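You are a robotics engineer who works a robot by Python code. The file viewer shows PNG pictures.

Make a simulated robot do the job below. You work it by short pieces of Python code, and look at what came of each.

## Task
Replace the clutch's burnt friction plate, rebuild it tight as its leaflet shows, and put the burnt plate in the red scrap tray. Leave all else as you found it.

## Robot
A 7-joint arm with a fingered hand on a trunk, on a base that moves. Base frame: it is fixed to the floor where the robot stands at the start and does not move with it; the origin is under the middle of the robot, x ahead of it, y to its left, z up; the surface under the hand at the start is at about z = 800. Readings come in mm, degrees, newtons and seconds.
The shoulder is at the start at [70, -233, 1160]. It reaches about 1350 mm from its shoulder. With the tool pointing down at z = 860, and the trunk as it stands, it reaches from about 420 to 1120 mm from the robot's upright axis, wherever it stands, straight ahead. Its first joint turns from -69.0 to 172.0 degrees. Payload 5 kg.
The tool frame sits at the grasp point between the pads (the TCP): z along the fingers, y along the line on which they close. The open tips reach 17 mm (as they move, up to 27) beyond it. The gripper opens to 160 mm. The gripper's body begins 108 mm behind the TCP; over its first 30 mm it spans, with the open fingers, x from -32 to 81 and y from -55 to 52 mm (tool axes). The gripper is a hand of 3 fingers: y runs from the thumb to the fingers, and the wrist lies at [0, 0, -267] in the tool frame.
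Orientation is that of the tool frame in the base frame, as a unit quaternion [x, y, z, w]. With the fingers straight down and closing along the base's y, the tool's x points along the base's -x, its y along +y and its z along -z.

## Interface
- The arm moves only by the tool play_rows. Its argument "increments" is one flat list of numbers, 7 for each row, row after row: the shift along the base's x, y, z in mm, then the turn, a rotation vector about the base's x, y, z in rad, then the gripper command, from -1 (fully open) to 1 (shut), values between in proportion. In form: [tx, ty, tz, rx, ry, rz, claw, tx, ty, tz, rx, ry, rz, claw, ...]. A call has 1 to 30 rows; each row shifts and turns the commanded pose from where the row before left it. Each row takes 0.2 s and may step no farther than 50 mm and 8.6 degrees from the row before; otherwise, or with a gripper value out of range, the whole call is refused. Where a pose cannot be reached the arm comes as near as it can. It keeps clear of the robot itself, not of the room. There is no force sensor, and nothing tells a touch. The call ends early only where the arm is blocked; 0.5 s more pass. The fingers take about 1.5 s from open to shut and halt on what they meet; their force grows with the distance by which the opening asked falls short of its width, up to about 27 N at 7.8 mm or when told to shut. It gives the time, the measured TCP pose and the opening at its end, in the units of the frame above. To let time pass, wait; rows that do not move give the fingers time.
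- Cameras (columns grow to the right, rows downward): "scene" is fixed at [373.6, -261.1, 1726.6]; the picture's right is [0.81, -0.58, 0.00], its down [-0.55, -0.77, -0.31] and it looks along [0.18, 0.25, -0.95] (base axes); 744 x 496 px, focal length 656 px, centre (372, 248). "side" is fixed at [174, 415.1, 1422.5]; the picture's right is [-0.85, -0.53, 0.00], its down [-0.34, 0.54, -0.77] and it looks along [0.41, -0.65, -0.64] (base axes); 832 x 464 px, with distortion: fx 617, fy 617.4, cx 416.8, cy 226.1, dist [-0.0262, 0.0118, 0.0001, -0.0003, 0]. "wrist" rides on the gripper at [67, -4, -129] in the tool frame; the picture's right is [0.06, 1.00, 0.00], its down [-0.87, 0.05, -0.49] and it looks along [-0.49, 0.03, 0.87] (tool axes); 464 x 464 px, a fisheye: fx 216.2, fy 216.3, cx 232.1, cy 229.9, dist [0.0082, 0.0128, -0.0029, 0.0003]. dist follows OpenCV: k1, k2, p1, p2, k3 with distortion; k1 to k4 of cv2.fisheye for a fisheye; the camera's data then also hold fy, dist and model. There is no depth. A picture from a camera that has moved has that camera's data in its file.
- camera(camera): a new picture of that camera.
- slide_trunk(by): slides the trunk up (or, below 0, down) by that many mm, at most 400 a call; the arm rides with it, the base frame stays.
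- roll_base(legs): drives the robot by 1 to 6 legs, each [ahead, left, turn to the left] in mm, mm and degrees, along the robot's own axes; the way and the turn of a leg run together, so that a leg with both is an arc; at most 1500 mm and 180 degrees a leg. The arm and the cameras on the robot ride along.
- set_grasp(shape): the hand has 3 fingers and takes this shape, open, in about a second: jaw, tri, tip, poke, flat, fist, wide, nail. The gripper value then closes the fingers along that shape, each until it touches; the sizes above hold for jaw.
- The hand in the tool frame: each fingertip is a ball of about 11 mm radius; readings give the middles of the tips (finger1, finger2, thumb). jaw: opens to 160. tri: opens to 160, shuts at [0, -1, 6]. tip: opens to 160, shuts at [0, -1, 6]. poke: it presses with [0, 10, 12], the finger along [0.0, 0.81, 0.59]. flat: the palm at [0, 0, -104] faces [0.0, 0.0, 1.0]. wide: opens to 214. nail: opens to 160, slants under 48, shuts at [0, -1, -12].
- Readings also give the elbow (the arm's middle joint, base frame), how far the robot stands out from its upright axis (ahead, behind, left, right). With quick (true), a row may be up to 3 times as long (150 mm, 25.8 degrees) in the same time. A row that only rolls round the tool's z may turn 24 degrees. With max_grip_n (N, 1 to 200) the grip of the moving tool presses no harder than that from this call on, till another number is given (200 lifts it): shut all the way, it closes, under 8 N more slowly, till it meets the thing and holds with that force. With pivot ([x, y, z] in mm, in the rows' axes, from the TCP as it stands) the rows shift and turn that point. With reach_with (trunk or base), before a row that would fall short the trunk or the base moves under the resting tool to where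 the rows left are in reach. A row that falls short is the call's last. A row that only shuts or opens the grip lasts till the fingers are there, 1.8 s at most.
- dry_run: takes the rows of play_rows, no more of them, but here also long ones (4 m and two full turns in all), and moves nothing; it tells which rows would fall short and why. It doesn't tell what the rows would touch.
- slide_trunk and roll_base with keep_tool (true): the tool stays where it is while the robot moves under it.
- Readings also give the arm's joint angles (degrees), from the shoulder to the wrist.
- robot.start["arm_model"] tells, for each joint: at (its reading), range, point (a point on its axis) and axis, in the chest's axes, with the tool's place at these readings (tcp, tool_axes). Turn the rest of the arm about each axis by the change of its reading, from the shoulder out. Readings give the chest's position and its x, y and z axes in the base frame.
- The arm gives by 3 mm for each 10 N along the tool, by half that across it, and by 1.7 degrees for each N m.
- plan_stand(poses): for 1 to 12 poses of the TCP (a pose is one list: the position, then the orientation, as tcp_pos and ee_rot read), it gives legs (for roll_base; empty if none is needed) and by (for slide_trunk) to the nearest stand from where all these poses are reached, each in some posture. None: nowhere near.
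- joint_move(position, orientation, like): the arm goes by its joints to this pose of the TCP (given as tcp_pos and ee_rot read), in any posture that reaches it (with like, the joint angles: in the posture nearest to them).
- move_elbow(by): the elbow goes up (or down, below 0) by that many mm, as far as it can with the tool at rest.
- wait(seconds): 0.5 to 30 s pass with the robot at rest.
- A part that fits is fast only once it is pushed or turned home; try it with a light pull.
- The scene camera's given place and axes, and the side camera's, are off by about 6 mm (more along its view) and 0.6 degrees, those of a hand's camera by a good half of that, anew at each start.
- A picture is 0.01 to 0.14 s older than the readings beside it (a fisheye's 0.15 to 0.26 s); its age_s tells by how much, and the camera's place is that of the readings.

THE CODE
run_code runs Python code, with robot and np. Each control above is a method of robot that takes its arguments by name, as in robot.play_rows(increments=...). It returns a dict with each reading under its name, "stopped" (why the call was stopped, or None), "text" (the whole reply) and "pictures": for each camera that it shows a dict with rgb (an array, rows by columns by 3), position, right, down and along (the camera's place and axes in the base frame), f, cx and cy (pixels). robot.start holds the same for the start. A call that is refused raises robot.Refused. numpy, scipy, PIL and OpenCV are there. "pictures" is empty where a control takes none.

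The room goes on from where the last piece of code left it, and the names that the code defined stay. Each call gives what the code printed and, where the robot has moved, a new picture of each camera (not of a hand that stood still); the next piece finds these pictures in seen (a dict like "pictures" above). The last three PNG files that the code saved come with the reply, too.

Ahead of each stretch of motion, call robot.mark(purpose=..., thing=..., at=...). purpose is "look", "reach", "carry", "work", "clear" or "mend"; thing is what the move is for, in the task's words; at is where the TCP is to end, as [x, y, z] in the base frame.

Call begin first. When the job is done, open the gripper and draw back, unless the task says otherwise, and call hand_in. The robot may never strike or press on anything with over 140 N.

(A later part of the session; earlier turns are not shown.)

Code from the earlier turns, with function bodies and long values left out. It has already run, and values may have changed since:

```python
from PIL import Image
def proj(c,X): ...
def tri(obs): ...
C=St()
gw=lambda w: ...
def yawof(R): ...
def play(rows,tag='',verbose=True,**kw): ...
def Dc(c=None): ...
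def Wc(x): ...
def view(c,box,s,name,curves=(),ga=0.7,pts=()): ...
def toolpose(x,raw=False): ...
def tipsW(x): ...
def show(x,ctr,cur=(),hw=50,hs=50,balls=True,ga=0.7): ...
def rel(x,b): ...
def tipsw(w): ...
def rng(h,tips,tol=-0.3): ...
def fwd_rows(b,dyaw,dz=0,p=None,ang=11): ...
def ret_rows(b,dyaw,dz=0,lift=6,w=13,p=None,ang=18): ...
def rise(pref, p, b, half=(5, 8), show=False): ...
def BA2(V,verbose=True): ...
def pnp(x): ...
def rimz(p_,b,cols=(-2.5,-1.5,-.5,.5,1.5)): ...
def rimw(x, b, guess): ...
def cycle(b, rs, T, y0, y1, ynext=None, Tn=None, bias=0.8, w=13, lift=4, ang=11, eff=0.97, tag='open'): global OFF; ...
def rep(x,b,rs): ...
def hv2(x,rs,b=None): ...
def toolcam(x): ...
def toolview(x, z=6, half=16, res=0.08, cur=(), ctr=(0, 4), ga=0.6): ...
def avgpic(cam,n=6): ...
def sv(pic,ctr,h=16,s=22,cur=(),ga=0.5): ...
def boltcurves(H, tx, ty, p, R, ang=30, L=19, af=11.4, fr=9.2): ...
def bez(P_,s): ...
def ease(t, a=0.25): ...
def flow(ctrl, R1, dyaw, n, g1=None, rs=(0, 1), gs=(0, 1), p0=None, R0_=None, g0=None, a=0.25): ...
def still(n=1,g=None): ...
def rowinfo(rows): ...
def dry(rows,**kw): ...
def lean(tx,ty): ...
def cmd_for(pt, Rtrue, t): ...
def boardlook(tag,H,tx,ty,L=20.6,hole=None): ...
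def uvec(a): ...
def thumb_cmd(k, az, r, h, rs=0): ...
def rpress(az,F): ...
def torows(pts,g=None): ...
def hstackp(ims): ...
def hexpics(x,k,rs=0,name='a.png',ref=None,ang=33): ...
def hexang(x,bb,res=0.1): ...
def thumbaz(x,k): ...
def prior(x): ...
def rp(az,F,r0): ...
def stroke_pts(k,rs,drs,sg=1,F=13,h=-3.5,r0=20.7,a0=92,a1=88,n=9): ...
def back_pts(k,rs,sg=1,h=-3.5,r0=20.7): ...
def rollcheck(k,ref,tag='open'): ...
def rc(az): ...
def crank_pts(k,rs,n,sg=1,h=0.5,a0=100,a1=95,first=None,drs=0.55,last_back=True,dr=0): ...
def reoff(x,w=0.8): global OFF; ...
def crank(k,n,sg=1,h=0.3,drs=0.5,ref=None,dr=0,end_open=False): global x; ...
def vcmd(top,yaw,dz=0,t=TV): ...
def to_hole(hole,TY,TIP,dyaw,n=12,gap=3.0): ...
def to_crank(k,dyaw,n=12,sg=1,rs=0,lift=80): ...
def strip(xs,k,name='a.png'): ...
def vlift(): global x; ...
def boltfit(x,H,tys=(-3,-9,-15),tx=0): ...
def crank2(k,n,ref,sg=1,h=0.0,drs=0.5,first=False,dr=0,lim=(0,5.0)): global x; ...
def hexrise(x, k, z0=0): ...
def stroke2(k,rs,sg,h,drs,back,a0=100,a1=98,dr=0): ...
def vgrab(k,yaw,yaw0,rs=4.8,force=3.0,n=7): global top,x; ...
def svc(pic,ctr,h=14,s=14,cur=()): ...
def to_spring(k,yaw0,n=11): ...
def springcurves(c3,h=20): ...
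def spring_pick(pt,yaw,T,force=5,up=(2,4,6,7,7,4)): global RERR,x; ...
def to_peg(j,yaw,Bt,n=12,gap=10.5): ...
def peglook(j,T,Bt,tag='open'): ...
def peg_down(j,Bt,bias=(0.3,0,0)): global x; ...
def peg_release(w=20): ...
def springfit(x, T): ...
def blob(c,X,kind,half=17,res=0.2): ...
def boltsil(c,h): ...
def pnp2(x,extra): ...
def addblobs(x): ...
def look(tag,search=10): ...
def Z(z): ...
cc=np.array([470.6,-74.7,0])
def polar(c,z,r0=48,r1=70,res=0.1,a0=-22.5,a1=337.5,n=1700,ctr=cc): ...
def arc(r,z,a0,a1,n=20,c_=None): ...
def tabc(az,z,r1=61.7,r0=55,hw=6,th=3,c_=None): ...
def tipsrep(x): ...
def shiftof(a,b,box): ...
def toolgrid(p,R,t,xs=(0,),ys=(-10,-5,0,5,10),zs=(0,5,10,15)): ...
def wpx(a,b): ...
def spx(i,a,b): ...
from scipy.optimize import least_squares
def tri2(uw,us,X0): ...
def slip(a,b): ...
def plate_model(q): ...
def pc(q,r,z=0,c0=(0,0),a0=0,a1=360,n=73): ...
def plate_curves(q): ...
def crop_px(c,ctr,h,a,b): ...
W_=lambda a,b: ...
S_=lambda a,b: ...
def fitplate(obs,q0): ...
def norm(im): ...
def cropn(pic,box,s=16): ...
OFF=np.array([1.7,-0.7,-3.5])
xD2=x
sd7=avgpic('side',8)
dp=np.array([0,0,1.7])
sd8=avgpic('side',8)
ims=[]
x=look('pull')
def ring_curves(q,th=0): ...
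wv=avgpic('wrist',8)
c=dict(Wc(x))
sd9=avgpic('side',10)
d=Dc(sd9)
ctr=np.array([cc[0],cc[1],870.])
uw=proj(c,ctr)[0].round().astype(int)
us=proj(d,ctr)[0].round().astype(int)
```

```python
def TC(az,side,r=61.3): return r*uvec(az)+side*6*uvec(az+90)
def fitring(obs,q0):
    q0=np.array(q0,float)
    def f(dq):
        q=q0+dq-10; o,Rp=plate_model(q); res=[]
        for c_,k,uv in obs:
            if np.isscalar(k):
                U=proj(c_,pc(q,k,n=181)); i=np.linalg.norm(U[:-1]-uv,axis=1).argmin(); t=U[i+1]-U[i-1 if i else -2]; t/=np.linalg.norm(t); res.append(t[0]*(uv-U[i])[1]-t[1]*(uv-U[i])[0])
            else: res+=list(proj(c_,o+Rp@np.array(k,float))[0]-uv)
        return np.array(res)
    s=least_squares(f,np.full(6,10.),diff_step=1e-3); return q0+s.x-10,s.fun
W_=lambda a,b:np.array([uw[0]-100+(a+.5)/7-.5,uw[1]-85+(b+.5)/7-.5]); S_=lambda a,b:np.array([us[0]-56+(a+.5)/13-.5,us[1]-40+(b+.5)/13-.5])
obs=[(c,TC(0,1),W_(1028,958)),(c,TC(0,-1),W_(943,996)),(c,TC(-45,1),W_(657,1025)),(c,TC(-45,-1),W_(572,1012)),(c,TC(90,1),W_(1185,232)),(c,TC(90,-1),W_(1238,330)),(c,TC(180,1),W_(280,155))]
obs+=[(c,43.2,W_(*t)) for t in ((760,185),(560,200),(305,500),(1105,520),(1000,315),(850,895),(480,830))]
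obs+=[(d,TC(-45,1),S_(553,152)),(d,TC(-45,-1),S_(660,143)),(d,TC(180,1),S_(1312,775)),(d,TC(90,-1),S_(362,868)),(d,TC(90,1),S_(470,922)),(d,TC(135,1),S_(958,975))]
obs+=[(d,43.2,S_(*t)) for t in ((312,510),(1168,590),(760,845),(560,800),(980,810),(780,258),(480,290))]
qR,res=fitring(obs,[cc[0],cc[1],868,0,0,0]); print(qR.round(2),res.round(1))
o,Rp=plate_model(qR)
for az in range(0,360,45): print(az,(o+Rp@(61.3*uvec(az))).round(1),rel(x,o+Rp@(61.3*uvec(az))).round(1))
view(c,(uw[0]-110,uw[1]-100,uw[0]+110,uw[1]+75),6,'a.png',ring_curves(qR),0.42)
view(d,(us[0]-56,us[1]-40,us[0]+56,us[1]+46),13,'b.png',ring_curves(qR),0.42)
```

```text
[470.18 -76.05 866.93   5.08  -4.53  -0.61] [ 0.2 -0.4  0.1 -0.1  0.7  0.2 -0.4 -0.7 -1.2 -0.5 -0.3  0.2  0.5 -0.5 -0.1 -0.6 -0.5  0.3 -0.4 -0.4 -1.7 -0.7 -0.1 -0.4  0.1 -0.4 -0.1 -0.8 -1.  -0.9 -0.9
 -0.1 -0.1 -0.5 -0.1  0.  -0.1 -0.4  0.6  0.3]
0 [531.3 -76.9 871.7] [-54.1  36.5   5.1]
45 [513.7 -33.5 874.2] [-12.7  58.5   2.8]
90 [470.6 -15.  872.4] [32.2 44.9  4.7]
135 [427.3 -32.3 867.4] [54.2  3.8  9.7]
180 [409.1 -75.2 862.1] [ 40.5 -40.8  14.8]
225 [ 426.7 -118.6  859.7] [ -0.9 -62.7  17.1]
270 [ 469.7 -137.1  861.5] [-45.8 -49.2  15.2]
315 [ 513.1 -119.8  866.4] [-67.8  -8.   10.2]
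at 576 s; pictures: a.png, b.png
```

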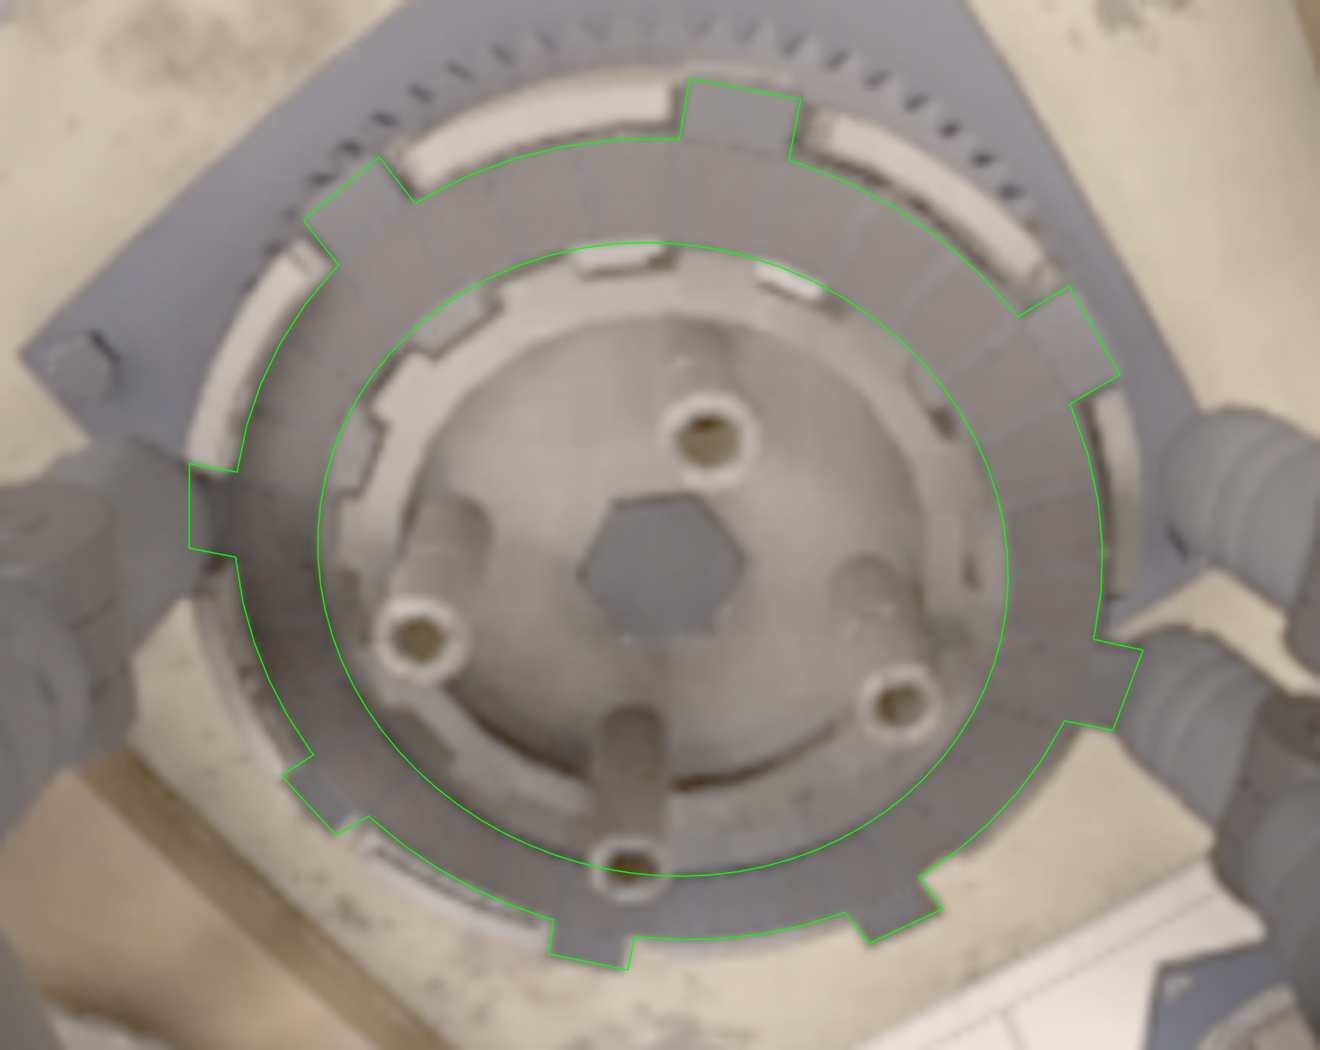

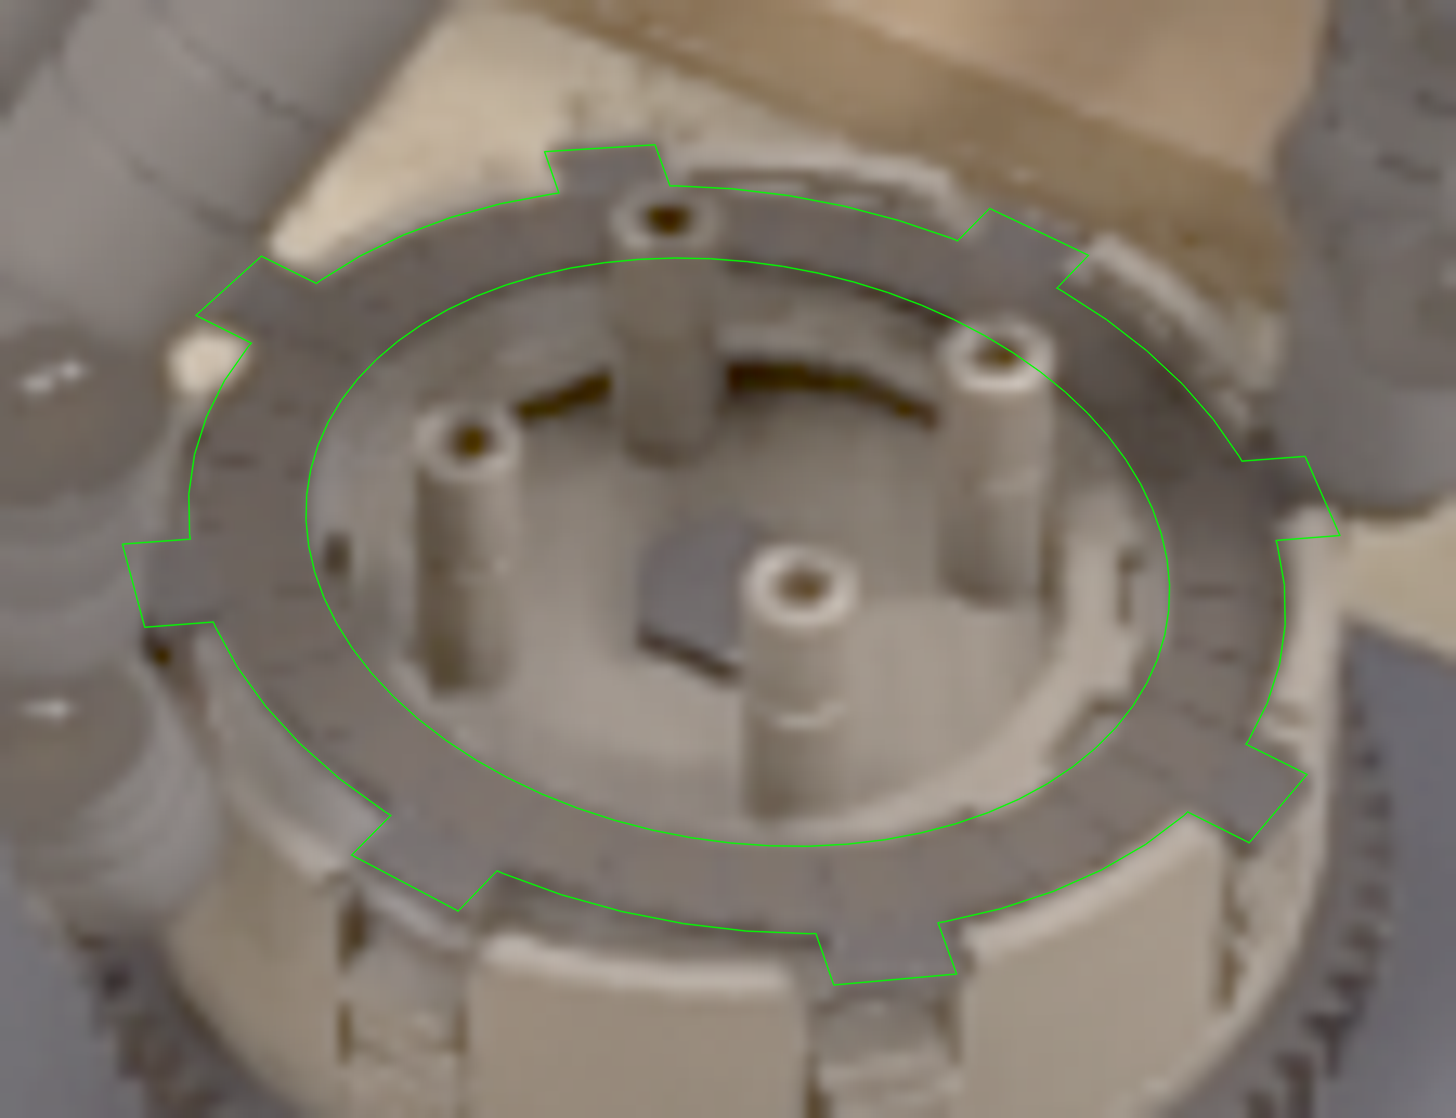

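```python
U=uvec(44.5); Lat=uvec(134.5); c3=np.array([cc[0],cc[1],0.])
def sl(P): P=np.array(P)-c3; return np.array([P@U,P@Lat,P[2]]).round(1)
def rep(x):
    T=tipsW(x); print('f1',sl(T[0]),'f2',sl(T[1]),'th',sl(T[2]),'w',x['w'])
reoff(x); rep(x)
path=[(-2.5,0),(-4.5,3),(-6.5,8),(-8.5,13)]
robot.mark(purpose='work',thing='burnt friction plate',at=[float(v) for v in C.p+OFF+U*path[-1][0]+[0,0,path[-1][1]]])
e=play(torows([C.p+U*a+[0,0,b]+Lat*0.3*(i+1) for i,(a,b) in enumerate(path)])+still(2),'hookA')
x=look('open'); rep(x); xH=x
show(x,np.array([cc[0],cc[1],875]),(),hw=130,hs=75,ga=0.5,balls=False)
```

```text
f1 [ 66.3  27.6 871.2] f2 [ 69.6  -2.6 872.1] th [-68.7  -0.4 871.9] w 112.9
hookA t 577.3 pos [457.7 -73.3 889.9] err [ 1.26  0.68 -4.3 ] rerr [0.17 0.1  0.7 ] yaw -40.0 w 115.1 
   tips [[14.9, 67.8, 5.9], [-15.2, 69.2, 6.4], [-0.1, -69.2, 4.9]] q [ 118.3   27.  -116.2  114.9  -68.    17.3  125.8]
f1 [ 57.6  29.6 884.6] f2 [ 61.8  -0.2 884. ] th [-77.4   1.7 885.1] w 115.1
at 577 s; pictures: scene, wrist, side, a.png, b.png
```

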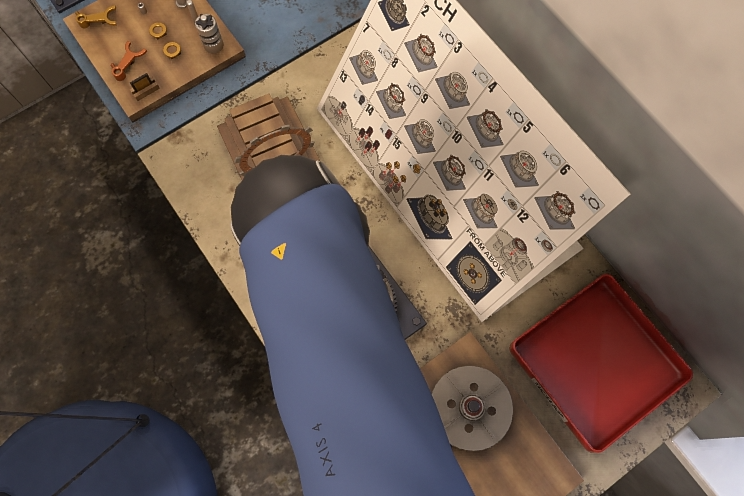

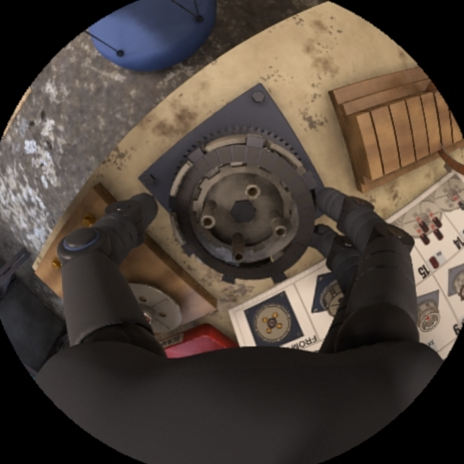

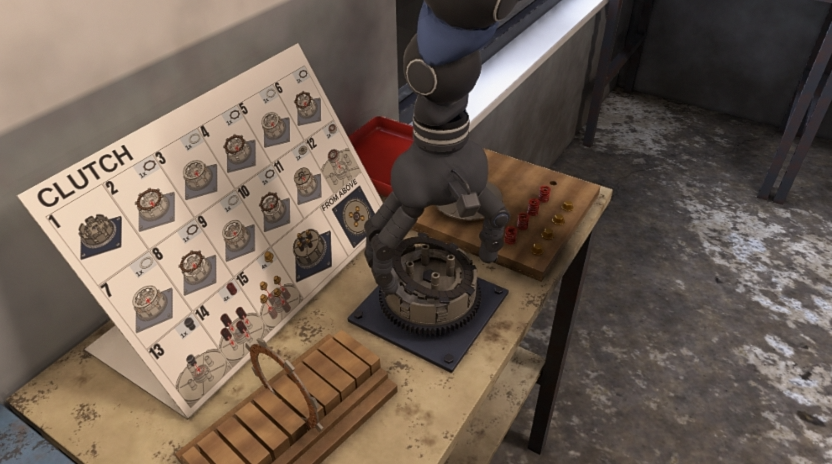

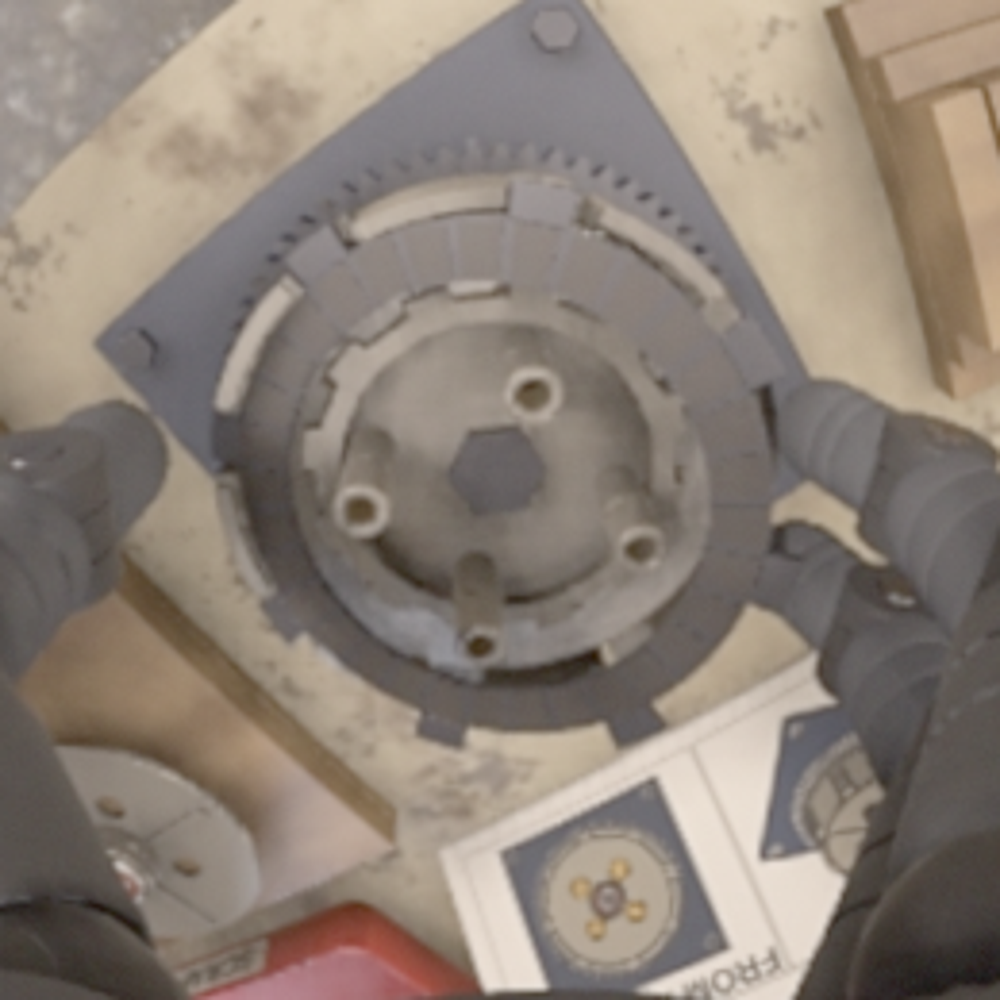

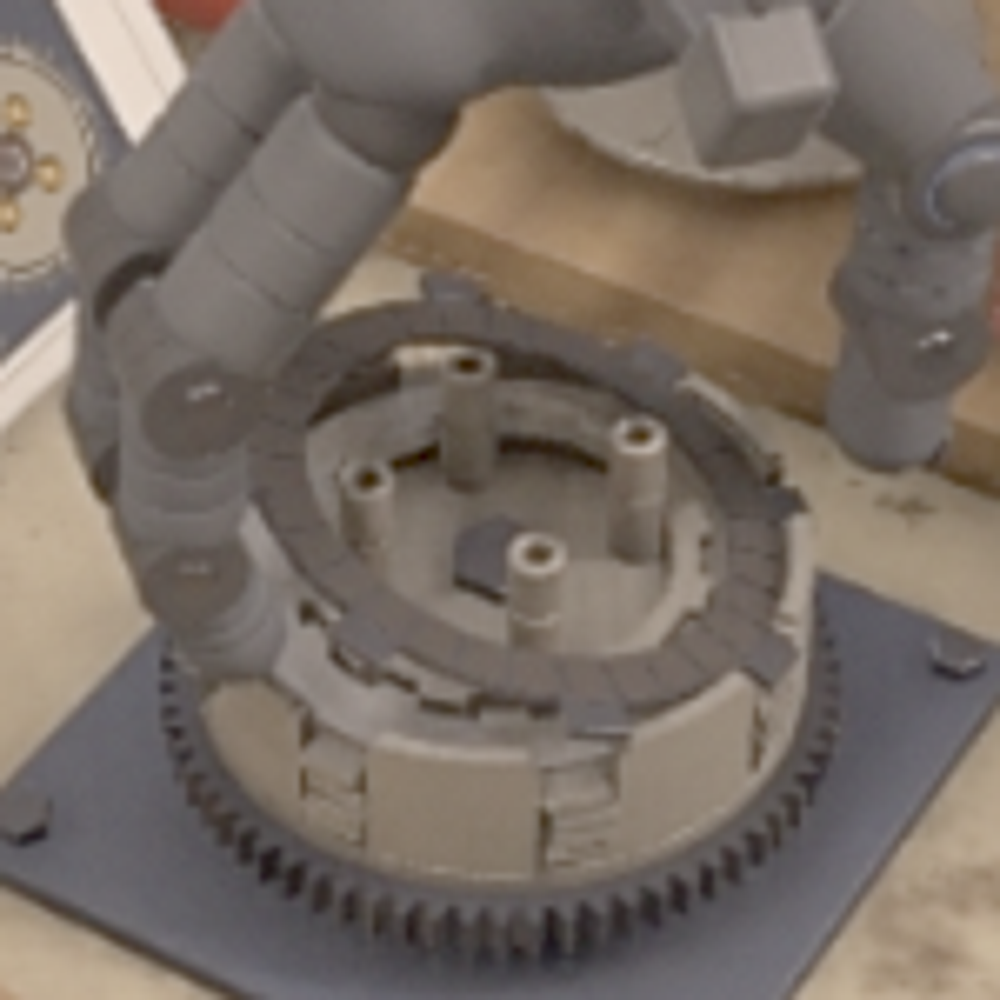

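```python
c=Wc(x); d=Dc(x['pics']['side']); ctr=np.array([cc[0],cc[1],875])
W_=lambda a,b:crop_px(c,ctr,130,a,b); S_=lambda a,b:crop_px(d,ctr,75,a,b)
obs=[(c,TC(0,1),W_(667,730)),(c,TC(0,-1),W_(617,748)),(c,TC(-45,1),W_(462,747)),(c,TC(-45,-1),W_(416,735)),(c,TC(90,1),W_(752,322)),(c,TC(90,-1),W_(782,375)),(c,TC(135,1),W_(513,183)),(c,TC(135,-1),W_(578,195)),(c,TC(180,1),W_(283,260))]
obs+=[(c,43.2,W_(*t)) for t in ((520,283),(300,440),(710,510),(650,350),(520,690),(360,625))]
obs+=[(d,TC(-45,1),S_(423,277)),(d,TC(-45,-1),S_(478,285)),(d,TC(180,1),S_(795,647)),(d,TC(90,-1),S_(335,628)),(d,TC(90,1),S_(375,660)),(d,TC(135,1),S_(625,724)),(d,TC(135,-1),S_(568,725))]
obs+=[(d,43.2,S_(*t)) for t in ((305,445),(725,560),(600,660),(420,603),(430,335))]
qR,res=fitring(obs,[cc[0],cc[1],875,12,-12,0]); print(qR.round(2),res.round(1))
def ringrep(qR,x):
    o,Rp=plate_model(qR); print('tilt %.1f'%np.degrees(np.arccos(Rp[2,2])),'dir',np.degrees(np.arctan2(-Rp[1,2],-Rp[0,2])).round(1))
    for az in range(0,360,45): print(az,sl(o+Rp@(61.3*uvec(az))),rel(x,o+Rp@(61.3*uvec(az))).round(1))
ringrep(qR,x)
for nm,w_,s_ in (('f1 DIP',(940,432),(195,583)),('th IP',(45,465),(935,352))):
    X,r_=tri([(c,W_(*w_)),(d,S_(*s_))]); print(nm,rel(x,X).round(1),r_)
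show(x,ctr,ring_curves(qR),hw=130,hs=75,ga=0.5,balls=False)
```

```text
[468.19 -76.81 877.46  11.39 -14.24  -0.31] [-0.5 -0.1 -0.1  0.   0.4  0.7 -0.2 -0.4 -0.5 -1.4  0.5  0.3  0.2 -0.5  0.7 -0.2  1.4  0.4  0.5 -2.4 -0.1  1.2 -0.3 -0.3 -1.   0.3 -1.  -0.1  0.2  0.8 -1.2
 -0.7  0.9 -0.   0.4  0.6 -0.1 -0.1 -0.6 -0.4  0.9 -0.3  0.8]
tilt 18.2 dir 38.6
0 [ 37.9 -42.8 892.4] [-55.3  41.4  -2.2]
45 [ 55.1   0.7 896.5] [-13.6  62.6  -6.1]
90 [ 38.1  43.9 889.5] [30.9 49.8  1. ]
135 [ -3.1  61.4 875.4] [52.3 10.4 15. ]
180 [-44.3  43.1 862.5] [ 37.9 -32.4  27.7]
225 [-61.5  -0.3 858.4] [ -3.7 -53.6  31.6]
270 [-44.5 -43.5 865.4] [-48.3 -40.8  24.5]
315 [ -3.3 -61.1 879.5] [-69.6  -1.4  10.5]
f1 DIP [ 25.   77.2 -16.9] [array([0., 0.]), array([0., 0.])]
th IP [  7.9 -72.7 -14.3] [array([-1.3,  0.3]), array([-0.6,  0.4])]
at 577 s; pictures: a.png, b.png
```

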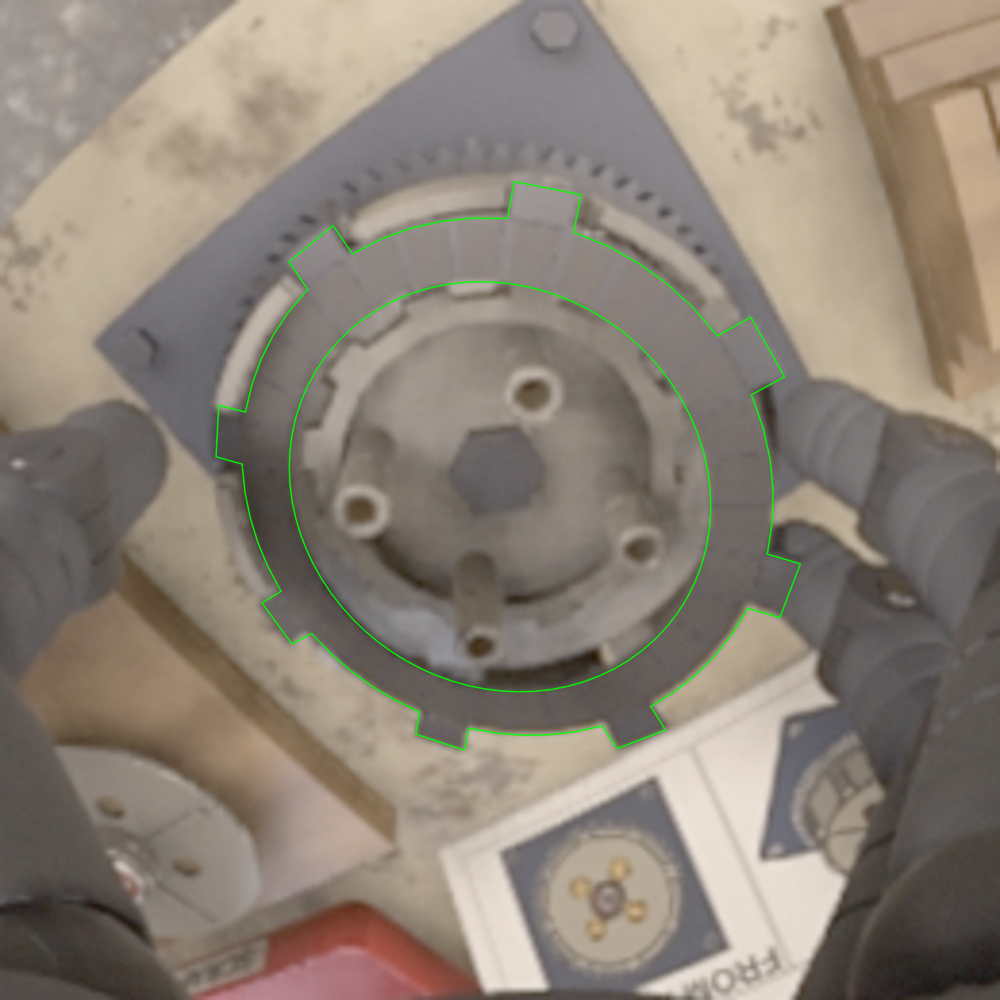

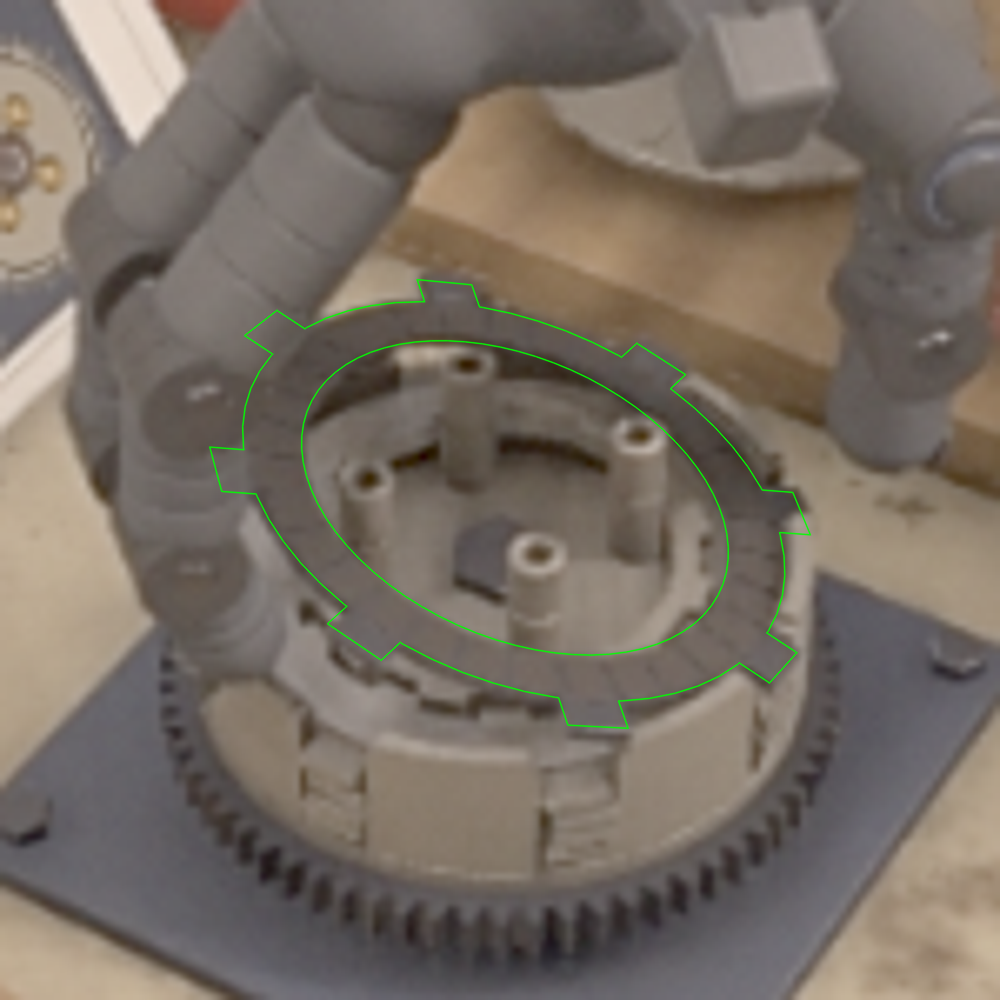

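```python
reoff(x)
pts=[(-1,3,108),(-1.5,8,102),(-2,13.5,96),(-2,18.5,90)]
rows=[]; p=C.p.copy()
for a,b,w in pts:
    q_=C.p+U*a+[0,0,b]; rows.append(list(q_-p)+[0,0,0,gw(w)]); p=q_
robot.mark(purpose='work',thing='burnt friction plate',at=[float(v) for v in p+OFF])
e=play(rows+still(2,gw(90)),'hookB',max_grip_n=8)
x=look('open'); rep(x); xH=x
show(x,np.array([cc[0],cc[1],885]),(),hw=130,hs=75,ga=0.5,balls=False)
```

```text
hookB t 579.0 pos [456.8 -74.8 907.7] err [ 1.79  0.58 -5.  ] rerr [0.17 0.1  0.7 ] yaw -40.0 w 91.0 
   tips [[14.9, 55.6, 5.8], [-14.7, 54.7, 6.7], [0.0, -57.5, 5.0]] q [ 119.8   27.1 -116.   115.   -68.4   18.9  125.7]
f1 [ 43.9  28.7 902.6] f2 [ 45.7  -0.8 901.6] th [-67.3   3.2 903.1] w 91.0
at 579 s; pictures: scene, wrist, side, a.png, b.png
```

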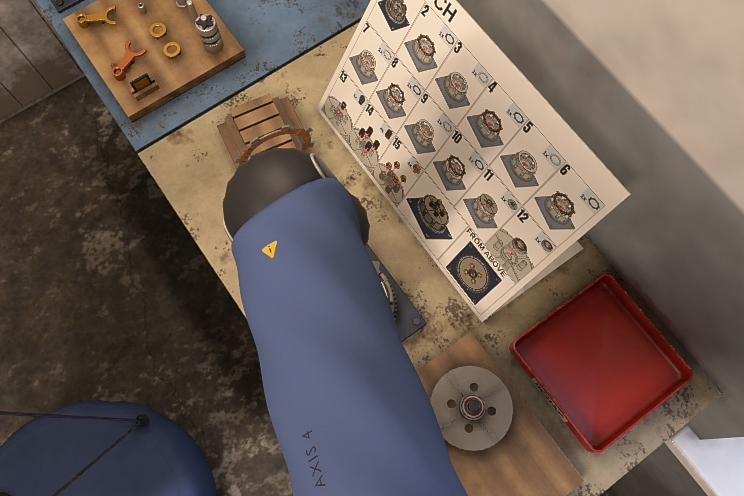

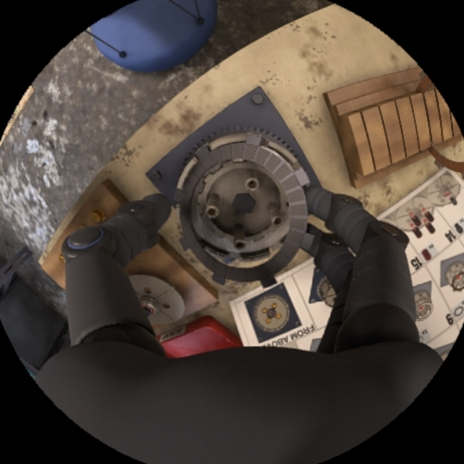

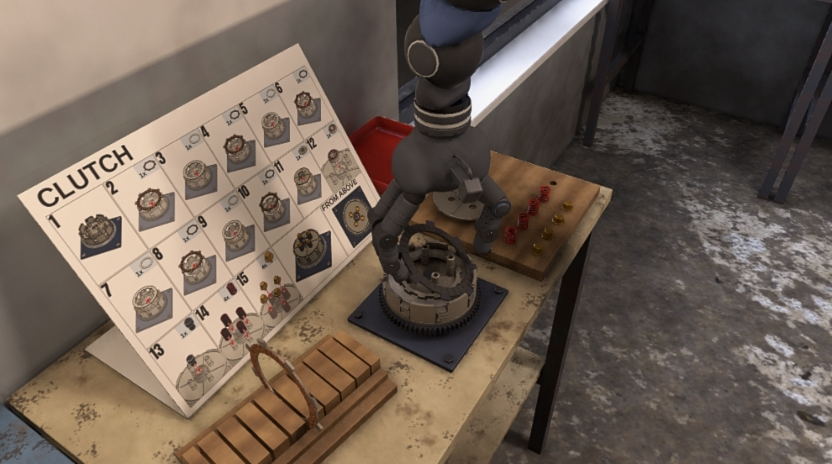

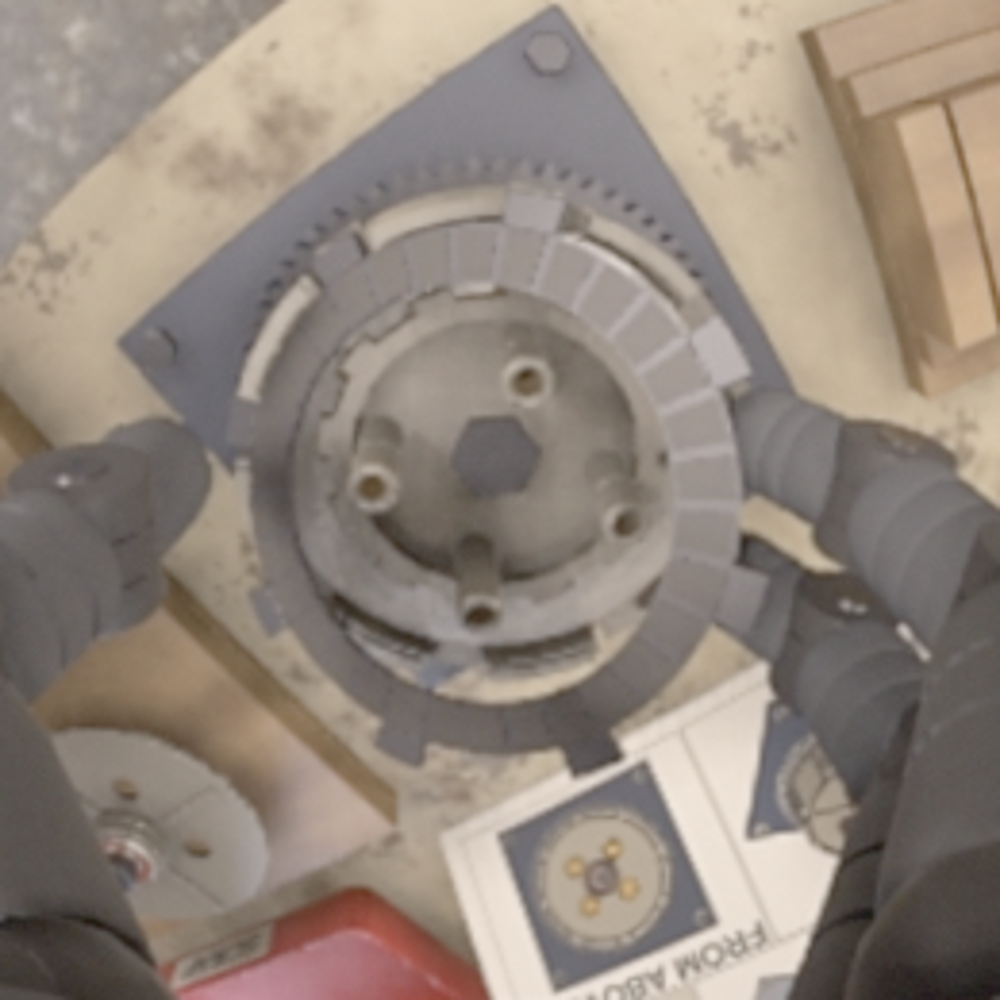

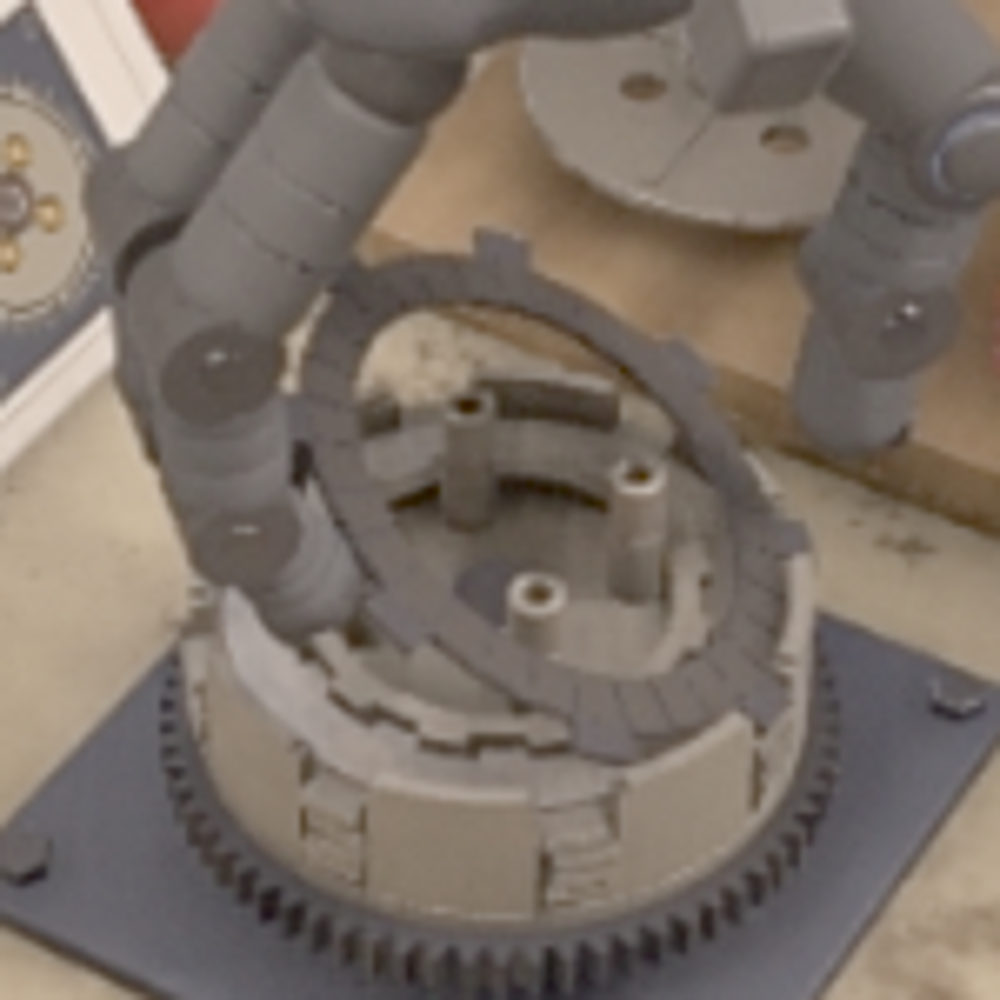

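```python
c=Wc(x); d=Dc(x['pics']['side']); ctr=np.array([cc[0],cc[1],885])
W_=lambda a,b:crop_px(c,ctr,130,a,b); S_=lambda a,b:crop_px(d,ctr,75,a,b)
obs=[(c,TC(0,1),W_(622,760)),(c,TC(0,-1),W_(573,778)),(c,TC(-45,1),W_(418,768)),(c,TC(-45,-1),W_(376,748)),(c,TC(90,1),W_(717,317)),(c,TC(90,-1),W_(750,372)),(c,TC(135,1),W_(508,193)),(c,TC(135,-1),W_(563,200)),(c,TC(45,1),W_(768,575)),(c,TC(45,-1),W_(750,638)),(c,TC(270,1),W_(272,636))]
obs+=[(c,43.2,W_(*t)) for t in ((520,290),(297,460),(677,500),(620,350),(500,703),(350,620))]
obs+=[(d,TC(-45,1),S_(477,226)),(d,TC(-45,-1),S_(528,240)),(d,TC(180,1),S_(783,695)),(d,TC(90,-1),S_(370,603)),(d,TC(90,1),S_(408,645)),(d,TC(135,1),S_(632,757)),(d,TC(135,-1),S_(578,747))]
obs+=[(d,43.2,S_(*t)) for t in ((358,400),(733,570),(620,680),(440,570),(440,303),(600,355))]
qR,res=fitring(obs,[cc[0],cc[1],888,15,-27,0]); print(qR.round(2),res.round(1))
ringrep(qR,x)
for nm,w_,s_ in (('f1 DIP',(905,440),(247,545)),('th IP',(80,480),(905,325))):
    X,r_=tri([(c,W_(*w_)),(d,S_(*s_))]); print(nm,rel(x,X).round(1),r_)
show(x,ctr,ring_curves(qR),hw=130,hs=75,ga=0.5,balls=False)
```

```text
[462.9  -79.64 890.13  13.   -30.58  -1.91] [ 0.2  0.7 -0.2  0.6  0.9 -0.   0.3 -0.7  0.1 -1.   0.2  0.2  0.2 -0.5  0.6  0.3 -0.   0.4 -1.1 -0.   0.9  0.3 -0.7 -0.9  0.3  0.2 -0.6 -2.9 -0.6  0.7 -0.9
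  0.9  0.6  1.4 -0.4 -0.5  0.9  0.5 -0.1  0.6 -0.   0.2 -0.4 -0.2  0.4 -1.2 -0.2 -0.2]
tilt 33.2 dir 23.0
0 [ 24.9 -39.2 920.6] [-50.9  30.3 -12.4]
45 [ 43.6   3.8 921.7] [ -9.8  53.  -13.3]
90 [ 31.5  45.7 904.3] [33.  44.9  4.1]
135 [ -4.2  61.9 878.6] [52.4 10.8 29.8]
180 [-42.8  42.9 859.7] [ 37.1 -29.4  48.6]
225 [-61.5  -0.1 858.6] [ -4.  -52.1  49.5]
270 [-49.4 -41.9 876. ] [-46.7 -44.   32. ]
315 [-13.7 -58.1 901.7] [-66.2  -9.8   6.4]
f1 DIP [ 26.4  69.5 -17.5] [array([-0.5, -1. ]), array([-0.4, -0.4])]
th IP [ 10.1 -62.7 -17.9] [array([-0.4,  0. ]), array([-0.2,  0.1])]
at 579 s; pictures: a.png, b.png
```

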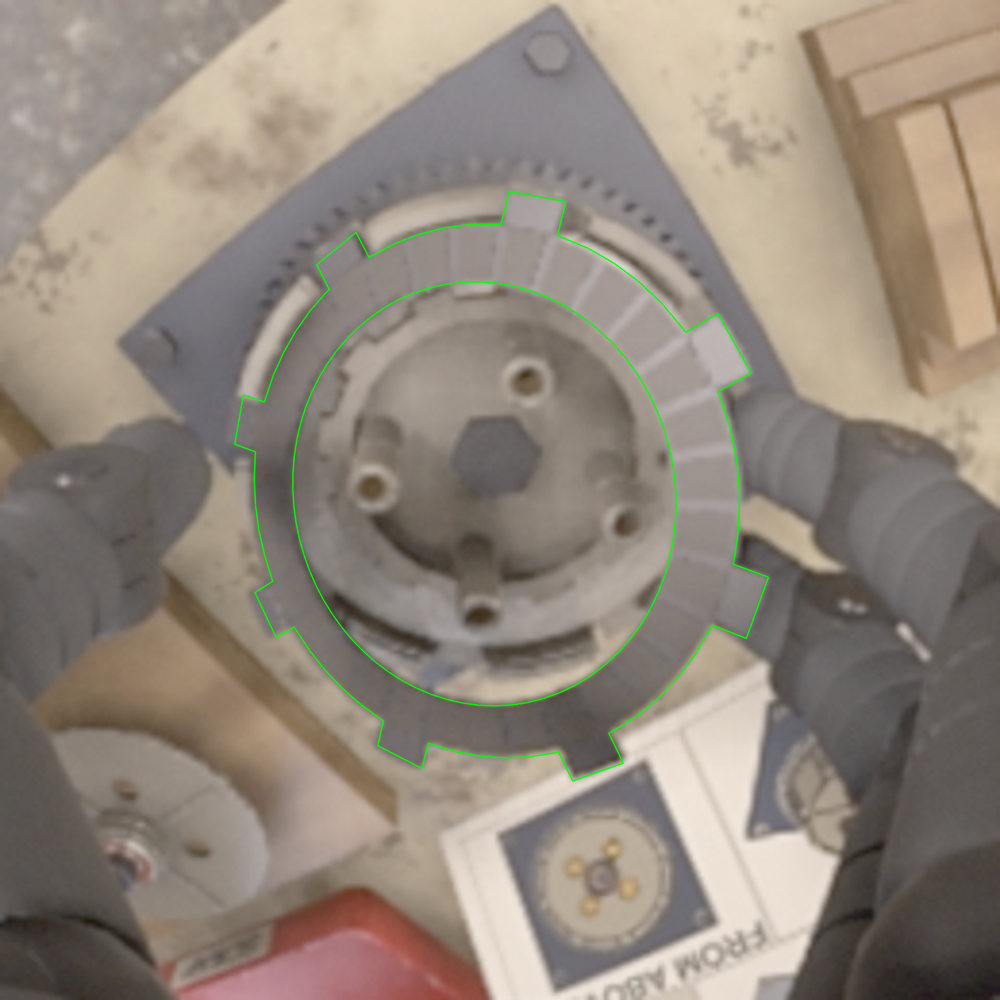

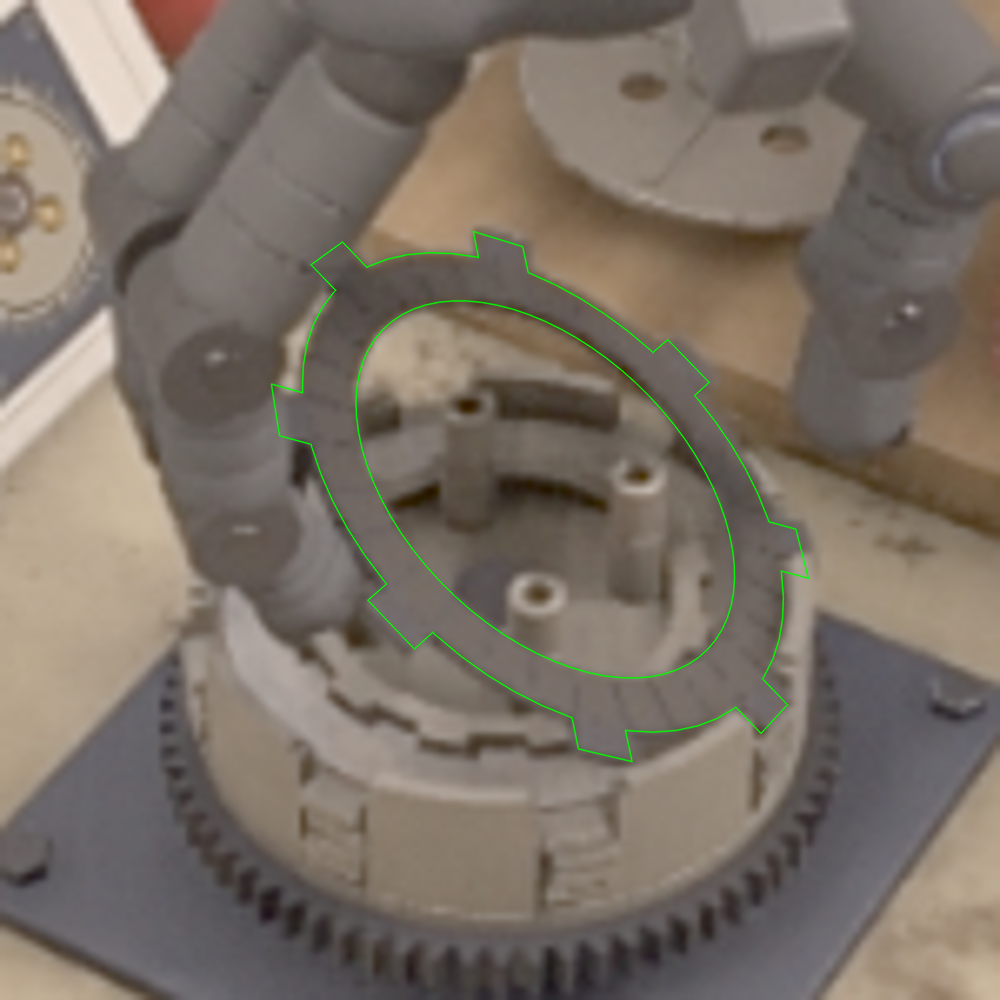

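```python
reoff(x)
U=uvec(22.5); Lat=uvec(112.5)
p,R=toolpose(x); print(sl(p))
steps=[(78,-14,4,-42),(64,-16,3,-48),(50,-18,2,-55),(36,-17.5,1,-62),(22,-16,0,-66),(8,-14,0,-67.5),(0,-13,0,-67.5)]
rows=[]; pp=C.p.copy(); y0=yawof(R)
for w,s_,l_,yw in steps:
    q_=c3+U*s_+Lat*l_+[0,0,908.5]-OFF
    rows.append(list(q_-pp)+[0,0,np.radians(yw-y0),gw(w)]); pp=q_; y0=yw
rows+=still(2,1.0); rowinfo(rows)
robot.mark(purpose='work',thing='burnt friction plate',at=[float(v) for v in pp+OFF])
e=play(rows,'hookC')
x=look('open'); rep(x); xH=x
show(x,np.array([cc[0],cc[1],895]),(),hw=130,hs=75,ga=0.5,balls=False)
```

```text
[-12.6   4.2 908.2]
9 rows, max step 2.2 mm, 7.0 deg
hookC t 582.3 pos [457.6 -80.7 909.8] err [ 1.34 -1.39 -3.07] rerr [ 0.17 -0.01  0.68] yaw -67.4 w 0.0 
   tips [[15.0, 3.1, -13.4], [-15.2, 3.5, -13.1], [0.3, -8.0, -14.8]] q [ 118.3   28.2 -113.9  114.9  -70.5   18.   152.3]
f1 [-10.1  14.7 922.8] f2 [ -9.7 -15.5 922.3] th [-21.2   0.  924.1] w 0.0
at 582 s; pictures: scene, wrist, side, a.png, b.png
```

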